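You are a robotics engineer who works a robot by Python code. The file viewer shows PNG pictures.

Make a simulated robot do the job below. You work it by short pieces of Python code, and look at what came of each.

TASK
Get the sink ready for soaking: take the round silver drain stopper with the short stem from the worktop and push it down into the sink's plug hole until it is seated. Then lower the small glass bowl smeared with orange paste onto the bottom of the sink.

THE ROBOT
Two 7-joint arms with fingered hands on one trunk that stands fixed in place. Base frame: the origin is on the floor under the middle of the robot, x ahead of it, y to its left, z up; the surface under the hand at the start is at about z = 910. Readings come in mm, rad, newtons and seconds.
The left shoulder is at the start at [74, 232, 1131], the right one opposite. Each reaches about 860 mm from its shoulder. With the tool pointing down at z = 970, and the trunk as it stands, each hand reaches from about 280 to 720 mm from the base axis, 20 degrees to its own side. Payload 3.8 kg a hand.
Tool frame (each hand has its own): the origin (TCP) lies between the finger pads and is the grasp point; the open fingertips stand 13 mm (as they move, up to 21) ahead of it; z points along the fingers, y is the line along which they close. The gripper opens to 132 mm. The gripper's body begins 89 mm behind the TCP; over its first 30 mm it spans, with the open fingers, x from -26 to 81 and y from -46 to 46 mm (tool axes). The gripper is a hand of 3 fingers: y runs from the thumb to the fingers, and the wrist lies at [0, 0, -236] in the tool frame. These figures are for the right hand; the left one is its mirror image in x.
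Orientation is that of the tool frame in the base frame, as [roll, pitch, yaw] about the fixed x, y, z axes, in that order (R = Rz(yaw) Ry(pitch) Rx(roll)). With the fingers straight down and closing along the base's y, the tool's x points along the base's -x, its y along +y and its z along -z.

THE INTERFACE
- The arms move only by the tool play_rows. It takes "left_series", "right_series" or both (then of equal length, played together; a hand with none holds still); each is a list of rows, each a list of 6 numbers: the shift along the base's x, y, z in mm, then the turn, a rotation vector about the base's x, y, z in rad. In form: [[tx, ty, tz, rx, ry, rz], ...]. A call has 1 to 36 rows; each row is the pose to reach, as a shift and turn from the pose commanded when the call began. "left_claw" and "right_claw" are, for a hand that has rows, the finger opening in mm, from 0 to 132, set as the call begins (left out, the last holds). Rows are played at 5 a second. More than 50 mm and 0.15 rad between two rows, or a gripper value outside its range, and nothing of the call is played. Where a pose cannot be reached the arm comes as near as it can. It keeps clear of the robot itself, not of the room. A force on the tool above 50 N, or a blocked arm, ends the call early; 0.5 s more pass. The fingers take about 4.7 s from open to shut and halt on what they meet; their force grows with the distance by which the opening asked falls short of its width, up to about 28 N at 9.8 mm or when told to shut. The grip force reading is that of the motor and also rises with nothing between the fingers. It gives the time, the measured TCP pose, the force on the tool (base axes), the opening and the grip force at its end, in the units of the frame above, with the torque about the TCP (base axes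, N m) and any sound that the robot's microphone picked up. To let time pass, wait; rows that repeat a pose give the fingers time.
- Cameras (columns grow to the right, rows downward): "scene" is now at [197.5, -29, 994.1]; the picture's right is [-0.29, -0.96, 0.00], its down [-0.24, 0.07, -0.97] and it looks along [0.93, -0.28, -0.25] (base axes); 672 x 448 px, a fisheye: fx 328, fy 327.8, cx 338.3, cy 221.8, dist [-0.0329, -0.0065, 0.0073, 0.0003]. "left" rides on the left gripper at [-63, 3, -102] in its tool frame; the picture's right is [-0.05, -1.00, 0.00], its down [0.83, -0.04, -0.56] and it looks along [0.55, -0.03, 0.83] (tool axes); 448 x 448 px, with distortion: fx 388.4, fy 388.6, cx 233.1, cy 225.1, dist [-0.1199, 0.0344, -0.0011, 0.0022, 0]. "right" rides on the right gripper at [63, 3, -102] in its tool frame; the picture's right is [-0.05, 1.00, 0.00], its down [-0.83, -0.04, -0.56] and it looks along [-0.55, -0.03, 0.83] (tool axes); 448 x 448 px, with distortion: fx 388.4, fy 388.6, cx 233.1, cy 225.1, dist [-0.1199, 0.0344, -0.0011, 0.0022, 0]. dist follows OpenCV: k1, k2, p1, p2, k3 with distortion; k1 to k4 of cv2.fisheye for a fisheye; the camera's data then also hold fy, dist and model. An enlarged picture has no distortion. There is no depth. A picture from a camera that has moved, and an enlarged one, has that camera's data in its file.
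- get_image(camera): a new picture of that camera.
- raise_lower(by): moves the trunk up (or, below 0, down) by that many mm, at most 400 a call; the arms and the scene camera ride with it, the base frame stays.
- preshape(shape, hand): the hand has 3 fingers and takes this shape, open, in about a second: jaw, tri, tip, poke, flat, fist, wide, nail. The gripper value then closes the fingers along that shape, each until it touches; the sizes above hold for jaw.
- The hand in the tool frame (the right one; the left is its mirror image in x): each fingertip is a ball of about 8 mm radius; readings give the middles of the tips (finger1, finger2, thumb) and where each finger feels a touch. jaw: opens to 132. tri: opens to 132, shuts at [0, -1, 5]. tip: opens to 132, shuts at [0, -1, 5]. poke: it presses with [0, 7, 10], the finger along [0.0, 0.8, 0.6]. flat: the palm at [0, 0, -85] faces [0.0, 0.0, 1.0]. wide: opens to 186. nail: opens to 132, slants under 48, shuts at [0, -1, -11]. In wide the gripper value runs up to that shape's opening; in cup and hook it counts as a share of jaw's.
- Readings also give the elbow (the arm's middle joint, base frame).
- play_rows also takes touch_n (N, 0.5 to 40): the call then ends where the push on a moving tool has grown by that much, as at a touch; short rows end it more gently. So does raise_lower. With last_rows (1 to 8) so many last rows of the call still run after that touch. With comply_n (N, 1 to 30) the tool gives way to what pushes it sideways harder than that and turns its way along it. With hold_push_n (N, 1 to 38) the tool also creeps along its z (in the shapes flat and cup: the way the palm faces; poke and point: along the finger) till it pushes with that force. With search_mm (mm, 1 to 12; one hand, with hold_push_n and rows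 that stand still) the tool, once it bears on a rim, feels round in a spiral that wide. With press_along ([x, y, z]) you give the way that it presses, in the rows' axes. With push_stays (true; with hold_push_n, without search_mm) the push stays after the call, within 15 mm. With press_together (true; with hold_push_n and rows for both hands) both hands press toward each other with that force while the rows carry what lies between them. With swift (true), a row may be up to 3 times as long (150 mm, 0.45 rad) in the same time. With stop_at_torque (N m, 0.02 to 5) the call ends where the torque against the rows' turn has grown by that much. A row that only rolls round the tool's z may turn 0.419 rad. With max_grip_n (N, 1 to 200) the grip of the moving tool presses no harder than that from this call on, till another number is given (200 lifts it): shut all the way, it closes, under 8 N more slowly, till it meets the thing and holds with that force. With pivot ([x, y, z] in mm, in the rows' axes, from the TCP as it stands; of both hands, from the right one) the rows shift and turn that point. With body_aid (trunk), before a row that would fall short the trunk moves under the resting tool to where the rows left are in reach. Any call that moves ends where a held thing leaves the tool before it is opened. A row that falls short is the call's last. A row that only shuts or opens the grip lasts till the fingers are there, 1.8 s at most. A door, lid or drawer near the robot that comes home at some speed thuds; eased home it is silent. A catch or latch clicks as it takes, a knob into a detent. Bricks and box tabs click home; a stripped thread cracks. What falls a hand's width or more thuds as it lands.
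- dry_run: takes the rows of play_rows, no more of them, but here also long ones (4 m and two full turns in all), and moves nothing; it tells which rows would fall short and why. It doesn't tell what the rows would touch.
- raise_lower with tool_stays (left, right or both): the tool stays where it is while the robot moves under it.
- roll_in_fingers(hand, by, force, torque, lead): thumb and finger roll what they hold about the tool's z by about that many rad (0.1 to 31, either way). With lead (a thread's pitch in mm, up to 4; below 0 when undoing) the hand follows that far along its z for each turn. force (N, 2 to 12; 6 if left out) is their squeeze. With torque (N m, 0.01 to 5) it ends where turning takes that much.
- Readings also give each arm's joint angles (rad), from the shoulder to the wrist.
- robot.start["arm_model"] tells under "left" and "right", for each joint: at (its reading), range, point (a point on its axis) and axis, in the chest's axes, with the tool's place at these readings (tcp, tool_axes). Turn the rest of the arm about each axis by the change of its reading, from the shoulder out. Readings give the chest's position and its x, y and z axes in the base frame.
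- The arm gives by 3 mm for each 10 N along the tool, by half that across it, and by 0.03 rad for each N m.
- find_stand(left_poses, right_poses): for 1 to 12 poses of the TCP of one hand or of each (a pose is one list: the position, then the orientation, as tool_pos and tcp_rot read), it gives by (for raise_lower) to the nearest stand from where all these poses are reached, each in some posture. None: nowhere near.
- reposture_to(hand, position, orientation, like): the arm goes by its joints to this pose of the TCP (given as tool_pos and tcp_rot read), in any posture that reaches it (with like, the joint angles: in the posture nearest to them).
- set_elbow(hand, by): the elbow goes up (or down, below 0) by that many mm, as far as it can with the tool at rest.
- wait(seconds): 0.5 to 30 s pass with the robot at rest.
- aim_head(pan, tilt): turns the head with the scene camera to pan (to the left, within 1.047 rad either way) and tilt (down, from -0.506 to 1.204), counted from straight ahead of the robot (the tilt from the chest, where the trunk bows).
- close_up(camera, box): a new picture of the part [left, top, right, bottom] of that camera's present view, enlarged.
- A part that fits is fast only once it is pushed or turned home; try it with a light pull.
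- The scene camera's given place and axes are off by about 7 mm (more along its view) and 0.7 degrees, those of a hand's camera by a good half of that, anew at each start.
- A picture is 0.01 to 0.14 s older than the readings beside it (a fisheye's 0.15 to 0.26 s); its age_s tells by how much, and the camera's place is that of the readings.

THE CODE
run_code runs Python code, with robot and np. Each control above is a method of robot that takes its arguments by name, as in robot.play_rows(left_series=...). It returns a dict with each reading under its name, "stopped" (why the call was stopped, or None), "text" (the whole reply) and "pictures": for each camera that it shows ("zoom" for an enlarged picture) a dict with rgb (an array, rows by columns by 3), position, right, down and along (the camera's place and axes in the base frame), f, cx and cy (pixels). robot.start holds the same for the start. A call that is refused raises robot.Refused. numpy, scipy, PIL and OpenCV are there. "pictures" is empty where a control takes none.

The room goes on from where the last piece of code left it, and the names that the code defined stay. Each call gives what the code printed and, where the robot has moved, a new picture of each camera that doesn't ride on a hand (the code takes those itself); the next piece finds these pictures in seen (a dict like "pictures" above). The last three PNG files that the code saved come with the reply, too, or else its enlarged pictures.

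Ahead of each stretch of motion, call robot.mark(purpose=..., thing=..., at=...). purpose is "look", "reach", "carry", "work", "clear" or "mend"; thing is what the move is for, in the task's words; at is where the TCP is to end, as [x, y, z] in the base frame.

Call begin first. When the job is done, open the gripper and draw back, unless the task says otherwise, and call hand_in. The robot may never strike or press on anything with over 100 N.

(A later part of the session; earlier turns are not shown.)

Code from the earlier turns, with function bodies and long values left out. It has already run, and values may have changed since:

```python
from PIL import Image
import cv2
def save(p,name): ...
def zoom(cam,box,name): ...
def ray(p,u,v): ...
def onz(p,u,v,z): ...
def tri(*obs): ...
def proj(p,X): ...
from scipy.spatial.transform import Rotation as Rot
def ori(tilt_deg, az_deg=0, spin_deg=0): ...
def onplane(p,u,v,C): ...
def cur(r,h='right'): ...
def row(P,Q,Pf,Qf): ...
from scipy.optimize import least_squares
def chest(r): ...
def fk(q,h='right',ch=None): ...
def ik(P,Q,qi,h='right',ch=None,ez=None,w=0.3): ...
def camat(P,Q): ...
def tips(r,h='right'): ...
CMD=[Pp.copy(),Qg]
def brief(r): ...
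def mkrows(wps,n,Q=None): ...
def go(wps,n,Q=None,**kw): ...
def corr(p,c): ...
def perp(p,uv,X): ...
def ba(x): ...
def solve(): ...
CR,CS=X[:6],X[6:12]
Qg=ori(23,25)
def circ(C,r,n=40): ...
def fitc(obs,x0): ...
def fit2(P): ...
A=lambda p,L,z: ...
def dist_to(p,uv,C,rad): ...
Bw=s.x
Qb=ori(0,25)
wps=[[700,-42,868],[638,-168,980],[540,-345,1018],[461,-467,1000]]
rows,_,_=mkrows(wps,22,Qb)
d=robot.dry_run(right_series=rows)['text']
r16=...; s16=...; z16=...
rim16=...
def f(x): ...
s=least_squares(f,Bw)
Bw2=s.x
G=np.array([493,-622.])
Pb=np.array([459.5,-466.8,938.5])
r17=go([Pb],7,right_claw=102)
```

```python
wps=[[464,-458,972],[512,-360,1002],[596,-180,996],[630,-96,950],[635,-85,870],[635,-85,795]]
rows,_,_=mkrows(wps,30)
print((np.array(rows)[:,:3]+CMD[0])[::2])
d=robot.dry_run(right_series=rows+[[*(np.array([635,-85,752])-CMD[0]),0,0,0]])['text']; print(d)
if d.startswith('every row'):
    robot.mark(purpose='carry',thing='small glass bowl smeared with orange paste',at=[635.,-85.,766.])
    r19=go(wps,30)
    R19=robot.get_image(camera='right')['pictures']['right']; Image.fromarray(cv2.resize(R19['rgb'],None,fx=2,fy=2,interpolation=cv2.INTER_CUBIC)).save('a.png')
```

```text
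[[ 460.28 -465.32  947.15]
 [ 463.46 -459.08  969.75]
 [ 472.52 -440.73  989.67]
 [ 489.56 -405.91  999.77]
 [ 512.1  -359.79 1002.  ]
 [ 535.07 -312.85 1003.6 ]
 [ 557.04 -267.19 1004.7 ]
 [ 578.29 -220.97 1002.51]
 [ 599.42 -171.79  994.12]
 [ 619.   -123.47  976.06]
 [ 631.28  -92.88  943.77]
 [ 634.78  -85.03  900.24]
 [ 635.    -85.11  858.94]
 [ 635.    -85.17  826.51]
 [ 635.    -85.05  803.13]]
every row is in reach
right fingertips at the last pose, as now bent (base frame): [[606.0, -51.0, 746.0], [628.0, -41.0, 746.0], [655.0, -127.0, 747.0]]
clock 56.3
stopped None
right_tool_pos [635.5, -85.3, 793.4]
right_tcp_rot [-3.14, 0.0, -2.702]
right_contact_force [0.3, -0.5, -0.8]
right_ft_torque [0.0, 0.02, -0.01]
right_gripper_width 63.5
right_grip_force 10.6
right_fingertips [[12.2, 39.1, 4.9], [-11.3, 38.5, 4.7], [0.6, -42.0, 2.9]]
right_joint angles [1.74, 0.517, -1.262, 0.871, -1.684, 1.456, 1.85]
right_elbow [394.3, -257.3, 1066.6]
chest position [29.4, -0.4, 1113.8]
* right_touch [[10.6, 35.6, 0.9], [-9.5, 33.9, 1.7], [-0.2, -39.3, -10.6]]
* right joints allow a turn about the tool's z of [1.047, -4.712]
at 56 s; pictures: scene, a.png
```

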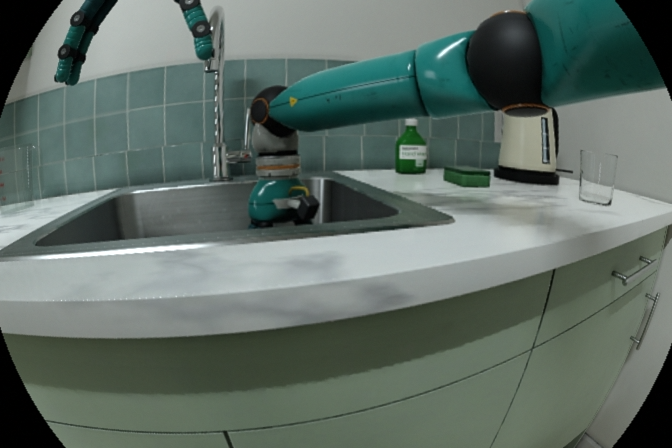

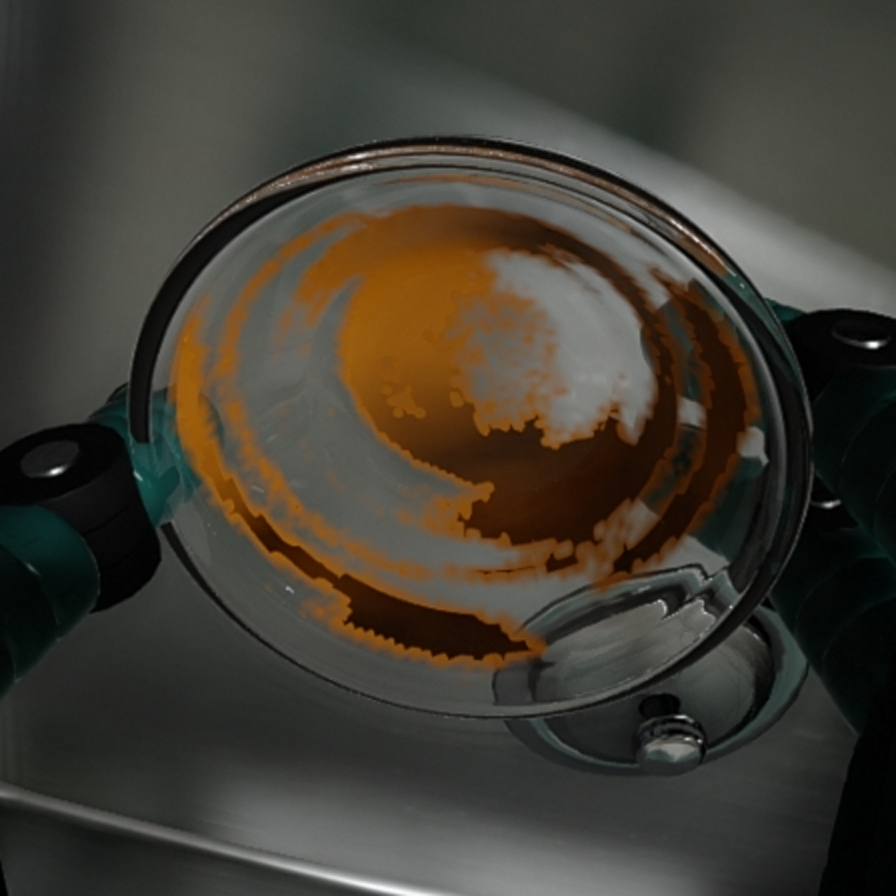

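```python
rim19=[(u/2,v/2) for u,v in [(129,385),(150,300),(205,222),(290,166),(370,142),(450,135),(540,146),(630,181),(710,238),(775,315),(808,400),(813,470),(795,560),(745,630),(670,682),(580,711),(490,719),(400,709),(310,676),(230,620),(175,550)]]
p=corr(R19,CR)
def f(x):
    n=np.array([x[3],x[4],1.]); n/=np.linalg.norm(n); out=[]
    for uv in rim19:
        o,d=ray(p,*uv); X=o+d*((x[:3]-o)@n)/(d@n); out.append(np.linalg.norm(X-x[:3])-44.1)
    return out
P19,Q19=cur(r19)
for n0 in [(0,0),(0.1,-0.2),(-0.1,0.2)]:
    s=least_squares(f,[635,-85,805,*n0]); n=np.r_[s.x[3:],1]; n/=np.linalg.norm(n)
    print(s.x,np.std(s.fun),'tilt',np.degrees(np.arccos(n[2])),'in tool',Q19.inv().apply(s.x[:3]-P19),Q19.inv().apply(n))
bowlC,bowlN=s.x[:3],n
img=cv2.resize(R19['rgb'],None,fx=2,fy=2,interpolation=cv2.INTER_CUBIC)
Rb=Rot.align_vectors([n],[[0,0,1]])[0]
for rad,h in [(44.1,0),(22,-27)]:
    for u,v in proj(p,bowlC+Rb.apply(circ([0,0,h],rad,60))): cv2.circle(img,(int(2*u),int(2*v)),2,(255,0,0),-1)
Image.fromarray(img).save('a.png')
```

```text
[634.08 -83.59 812.42   0.04  -0.13] 0.2828247928071667 tilt 7.783563067796185 in tool [  0.56   2.12 -19.02] [ 0.02 -0.14 -0.99]
[634.08 -83.59 812.42   0.04  -0.13] 0.2828247928037587 tilt 7.783563477585176 in tool [  0.56   2.12 -19.02] [ 0.02 -0.14 -0.99]
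[634.08 -83.59 812.42   0.04  -0.13] 0.2828247927985098 tilt 7.783564006230351 in tool [  0.56   2.12 -19.02] [ 0.02 -0.14 -0.99]
at 56 s; pictures: a.png
```

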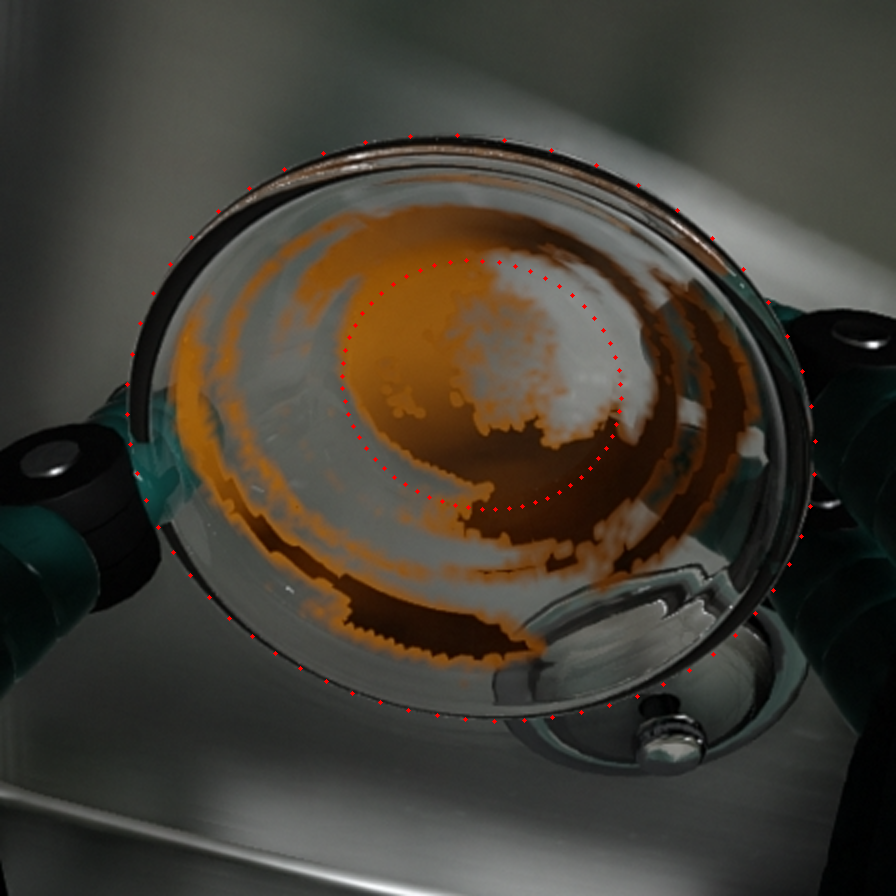

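```python
robot.mark(purpose='carry',thing='small glass bowl smeared with orange paste',at=[635.,-85.,755.])
r20=robot.play_rows(right_series=[[0,0,-z,0,0,0] for z in [5,10,15,20,24,28,31,33,35,36.5,38,39.5,41,42.5,44,45.5,47]],touch_n=2); brief(r20)
R20=robot.get_image(camera='right')['pictures']['right']; Image.fromarray(cv2.resize(R20['rgb'],None,fx=2,fy=2,interpolation=cv2.INTER_CUBIC)).save('a.png')
```

```text
clock 59.4
stopped stopped in row 13 (right hand): the force on the tool changed by as much as was asked; the commanded pose now lies on the row's line, as far along as the tool got
right_tool_pos [635.8, -84.6, 756.8]
right_tcp_rot [-3.14, 0.0, -2.703]
right_contact_force [0.3, -0.2, 1.0]
right_ft_torque [-0.07, 0.01, 0.0]
right_gripper_width 61.9
right_grip_force 9.8
right_fingertips [[11.8, 39.0, 5.3], [-11.3, 38.5, 4.7], [0.6, -41.4, 3.1]]
right_joint angles [1.696, 0.471, -1.279, 0.801, -1.703, 1.396, 1.82]
right_elbow [390.2, -247.2, 1047.9]
chest position [29.3, -0.3, 1113.8]
* right_touch [[9.9, 34.0, 1.0], [-10.2, 32.8, 0.9], [-0.5, -37.7, -10.2]]
* right joints allow a turn about the tool's z of [1.222, -4.712]
* stopped in row 13 (right hand) the force on the tool changed by as much as was asked; the commanded pose now lies on the row's line, as far along as the tool got
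at 59 s; pictures: scene, a.png
```

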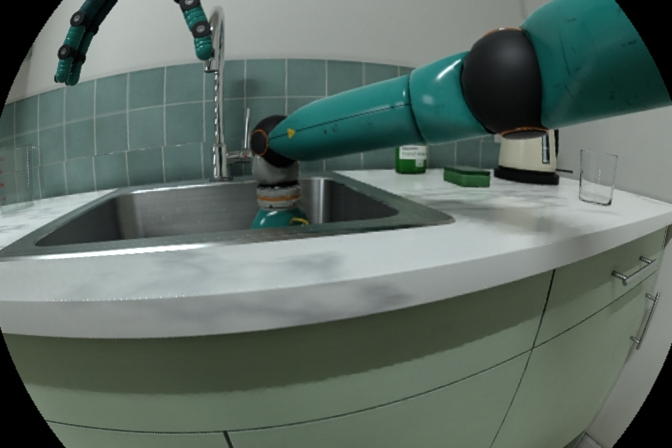

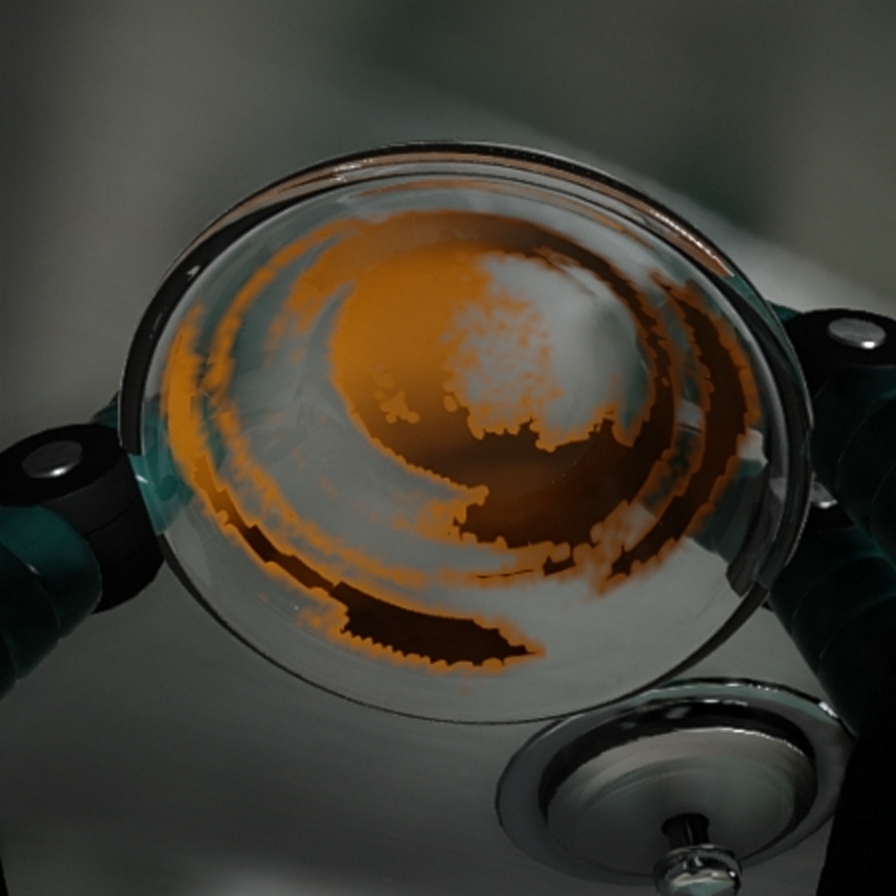

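```python
robot.mark(purpose='clear',thing='small glass bowl smeared with orange paste',at=[560.,-200.,1030.])
r21=robot.play_rows(right_series=[[0,0,z,0,0,0] for z in [0,0,0,0.3,0.8,1.5,2.5,4,7]],right_claw=112); brief(r21)
R21=robot.get_image(camera='right')['pictures']['right']; Image.fromarray(cv2.resize(R21['rgb'],None,fx=2,fy=2,interpolation=cv2.INTER_CUBIC)).save('a.png')
```

```text
clock 62.7
stopped None
right_tool_pos [633.4, -83.9, 763.5]
right_tcp_rot [-3.14, 0.002, -2.703]
right_contact_force [-0.1, 0.3, -0.4]
right_ft_torque [0.0, -0.02, 0.0]
right_gripper_width 112.1
right_grip_force 0.1
right_fingertips [[11.7, 64.2, 5.0], [-12.4, 63.1, 4.5], [0.1, -65.1, 4.3]]
right_joint angles [1.703, 0.483, -1.278, 0.824, -1.702, 1.407, 1.833]
right_elbow [390.3, -253.1, 1054.3]
chest position [29.3, -0.3, 1113.9]
* right joints allow a turn about the tool's z of [1.222, -4.712]
at 63 s; pictures: scene, a.png
```

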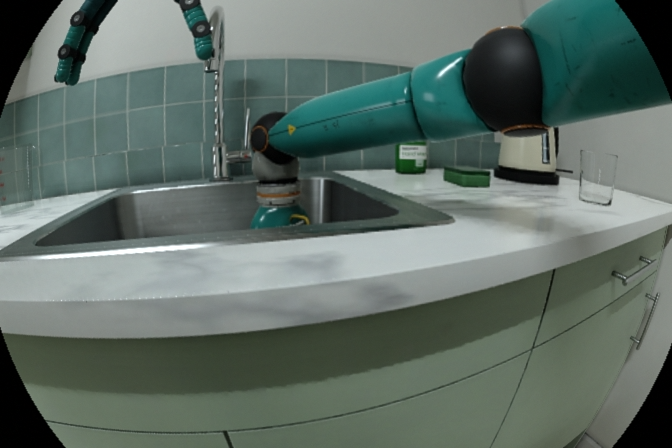

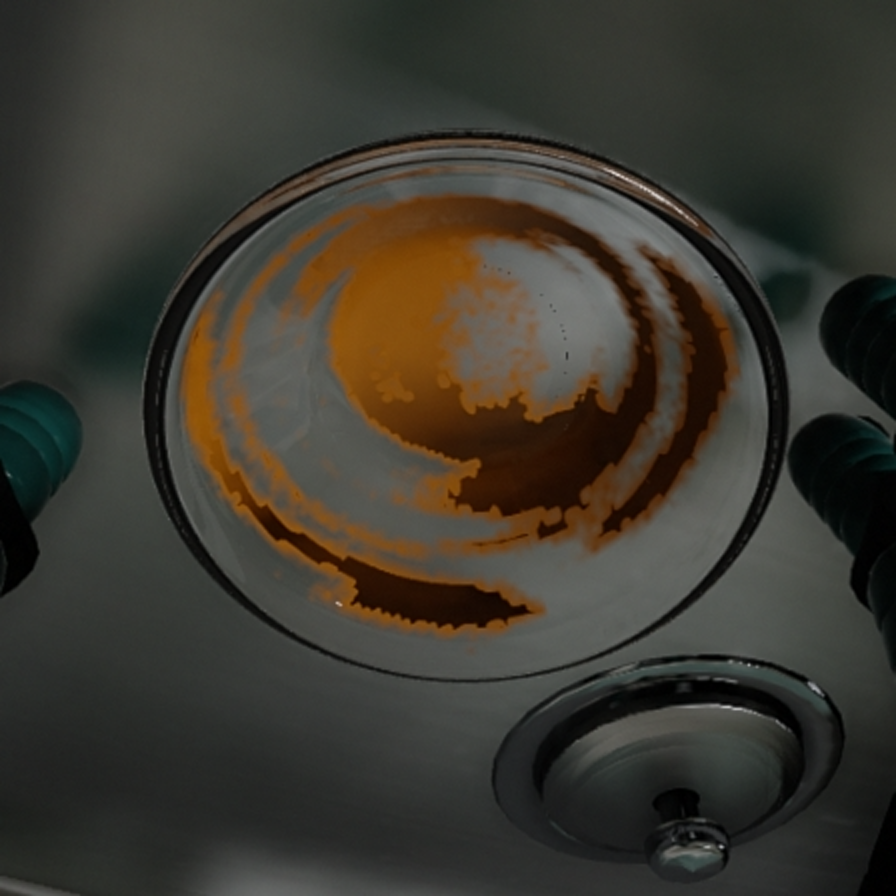

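```python
CMD[:]=[cur(r21)[0],Qb]
wps=[[633.5,-84,830],[628,-92,930],[600,-125,1000],[555,-170,1040]]
rows,_,_=mkrows(wps,16); d=robot.dry_run(right_series=rows)['text']; print(d)
if d.startswith('every row'):
    robot.mark(purpose='clear',thing='small glass bowl smeared with orange paste',at=[555.,-170.,1040.])
    r22=go(wps,16)
    R22=robot.get_image(camera='right')['pictures']['right']; Image.fromarray(cv2.resize(R22['rgb'],None,fx=2,fy=2,interpolation=cv2.INTER_CUBIC)).save('a.png')
    u,v=proj(corr(R22,CR),[722,14,745])[0]
    zoom('right',[int(u-55),int(v-55),int(u+55),int(v+55)],'b.png')
```

```text
every row is in reach
right fingertips at the last pose, as now bent (base frame): [[519.0, -118.0, 1035.0], [541.0, -109.0, 1035.0], [584.0, -230.0, 1036.0]]
clock 66.4
stopped None
right_tool_pos [555.3, -170.8, 1040.4]
right_tcp_rot [-3.14, 0.002, -2.703]
right_contact_force [0.1, 0.1, -0.5]
right_ft_torque [0.0, 0.02, 0.01]
right_gripper_width 112.1
right_grip_force 0.0
right_fingertips [[11.7, 64.2, 5.0], [-12.4, 63.1, 4.5], [0.1, -65.1, 4.3]]
right_joint angles [2.04, 1.018, -1.194, 1.429, -1.372, 1.801, 2.037]
right_elbow [353.4, -379.1, 1201.9]
chest position [29.8, 0.4, 1113.9]
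* right joints allow a turn about the tool's z of [0.873, -5.061]
b.png {'position': array([ 497.8, -193.7, 1142.4]), 'right': array([-0.38,  0.93, -0.  ]), 'down': array([0.77, 0.31, 0.56]), 'along': array([ 0.52,  0.21, -0.83]), 'f': 1549.8, 'cx': -103.5, 'cy': 158.9, 'age_s': 0.036} (448, 448, 3)
at 66 s; pictures: scene, a.png, b.png
```

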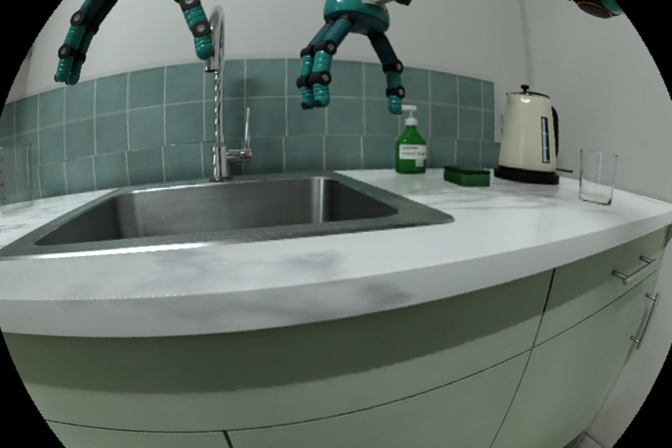

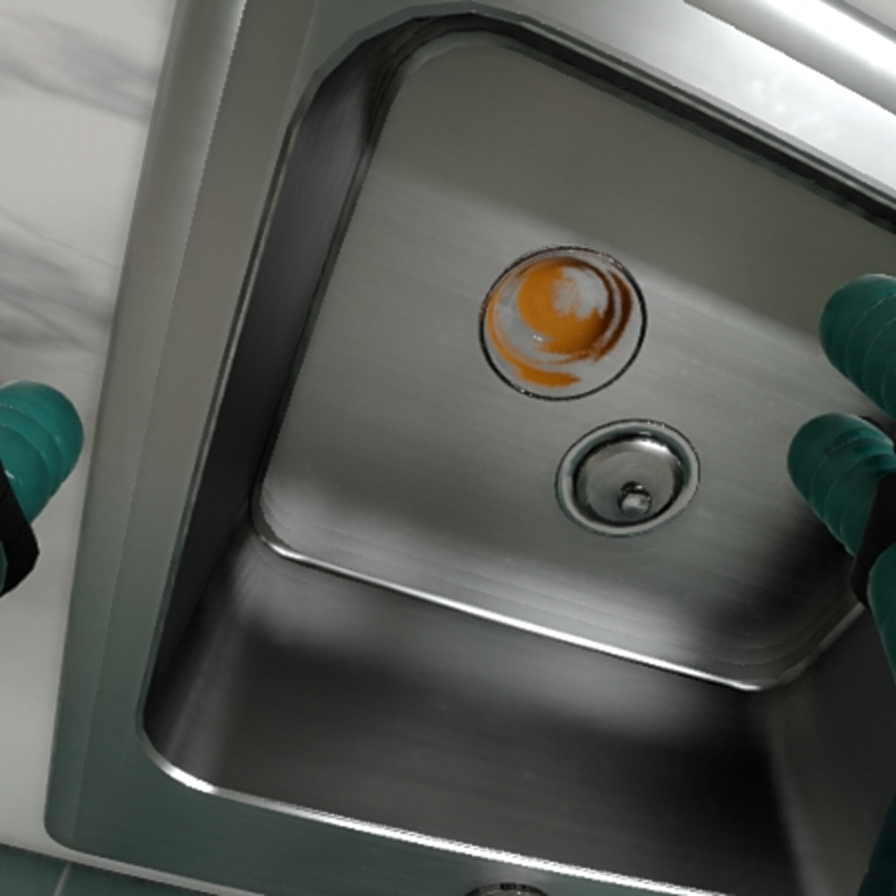

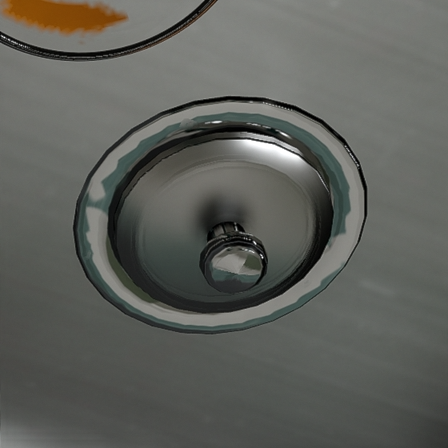

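Request:
hand_in()

```text
Handed in.
```

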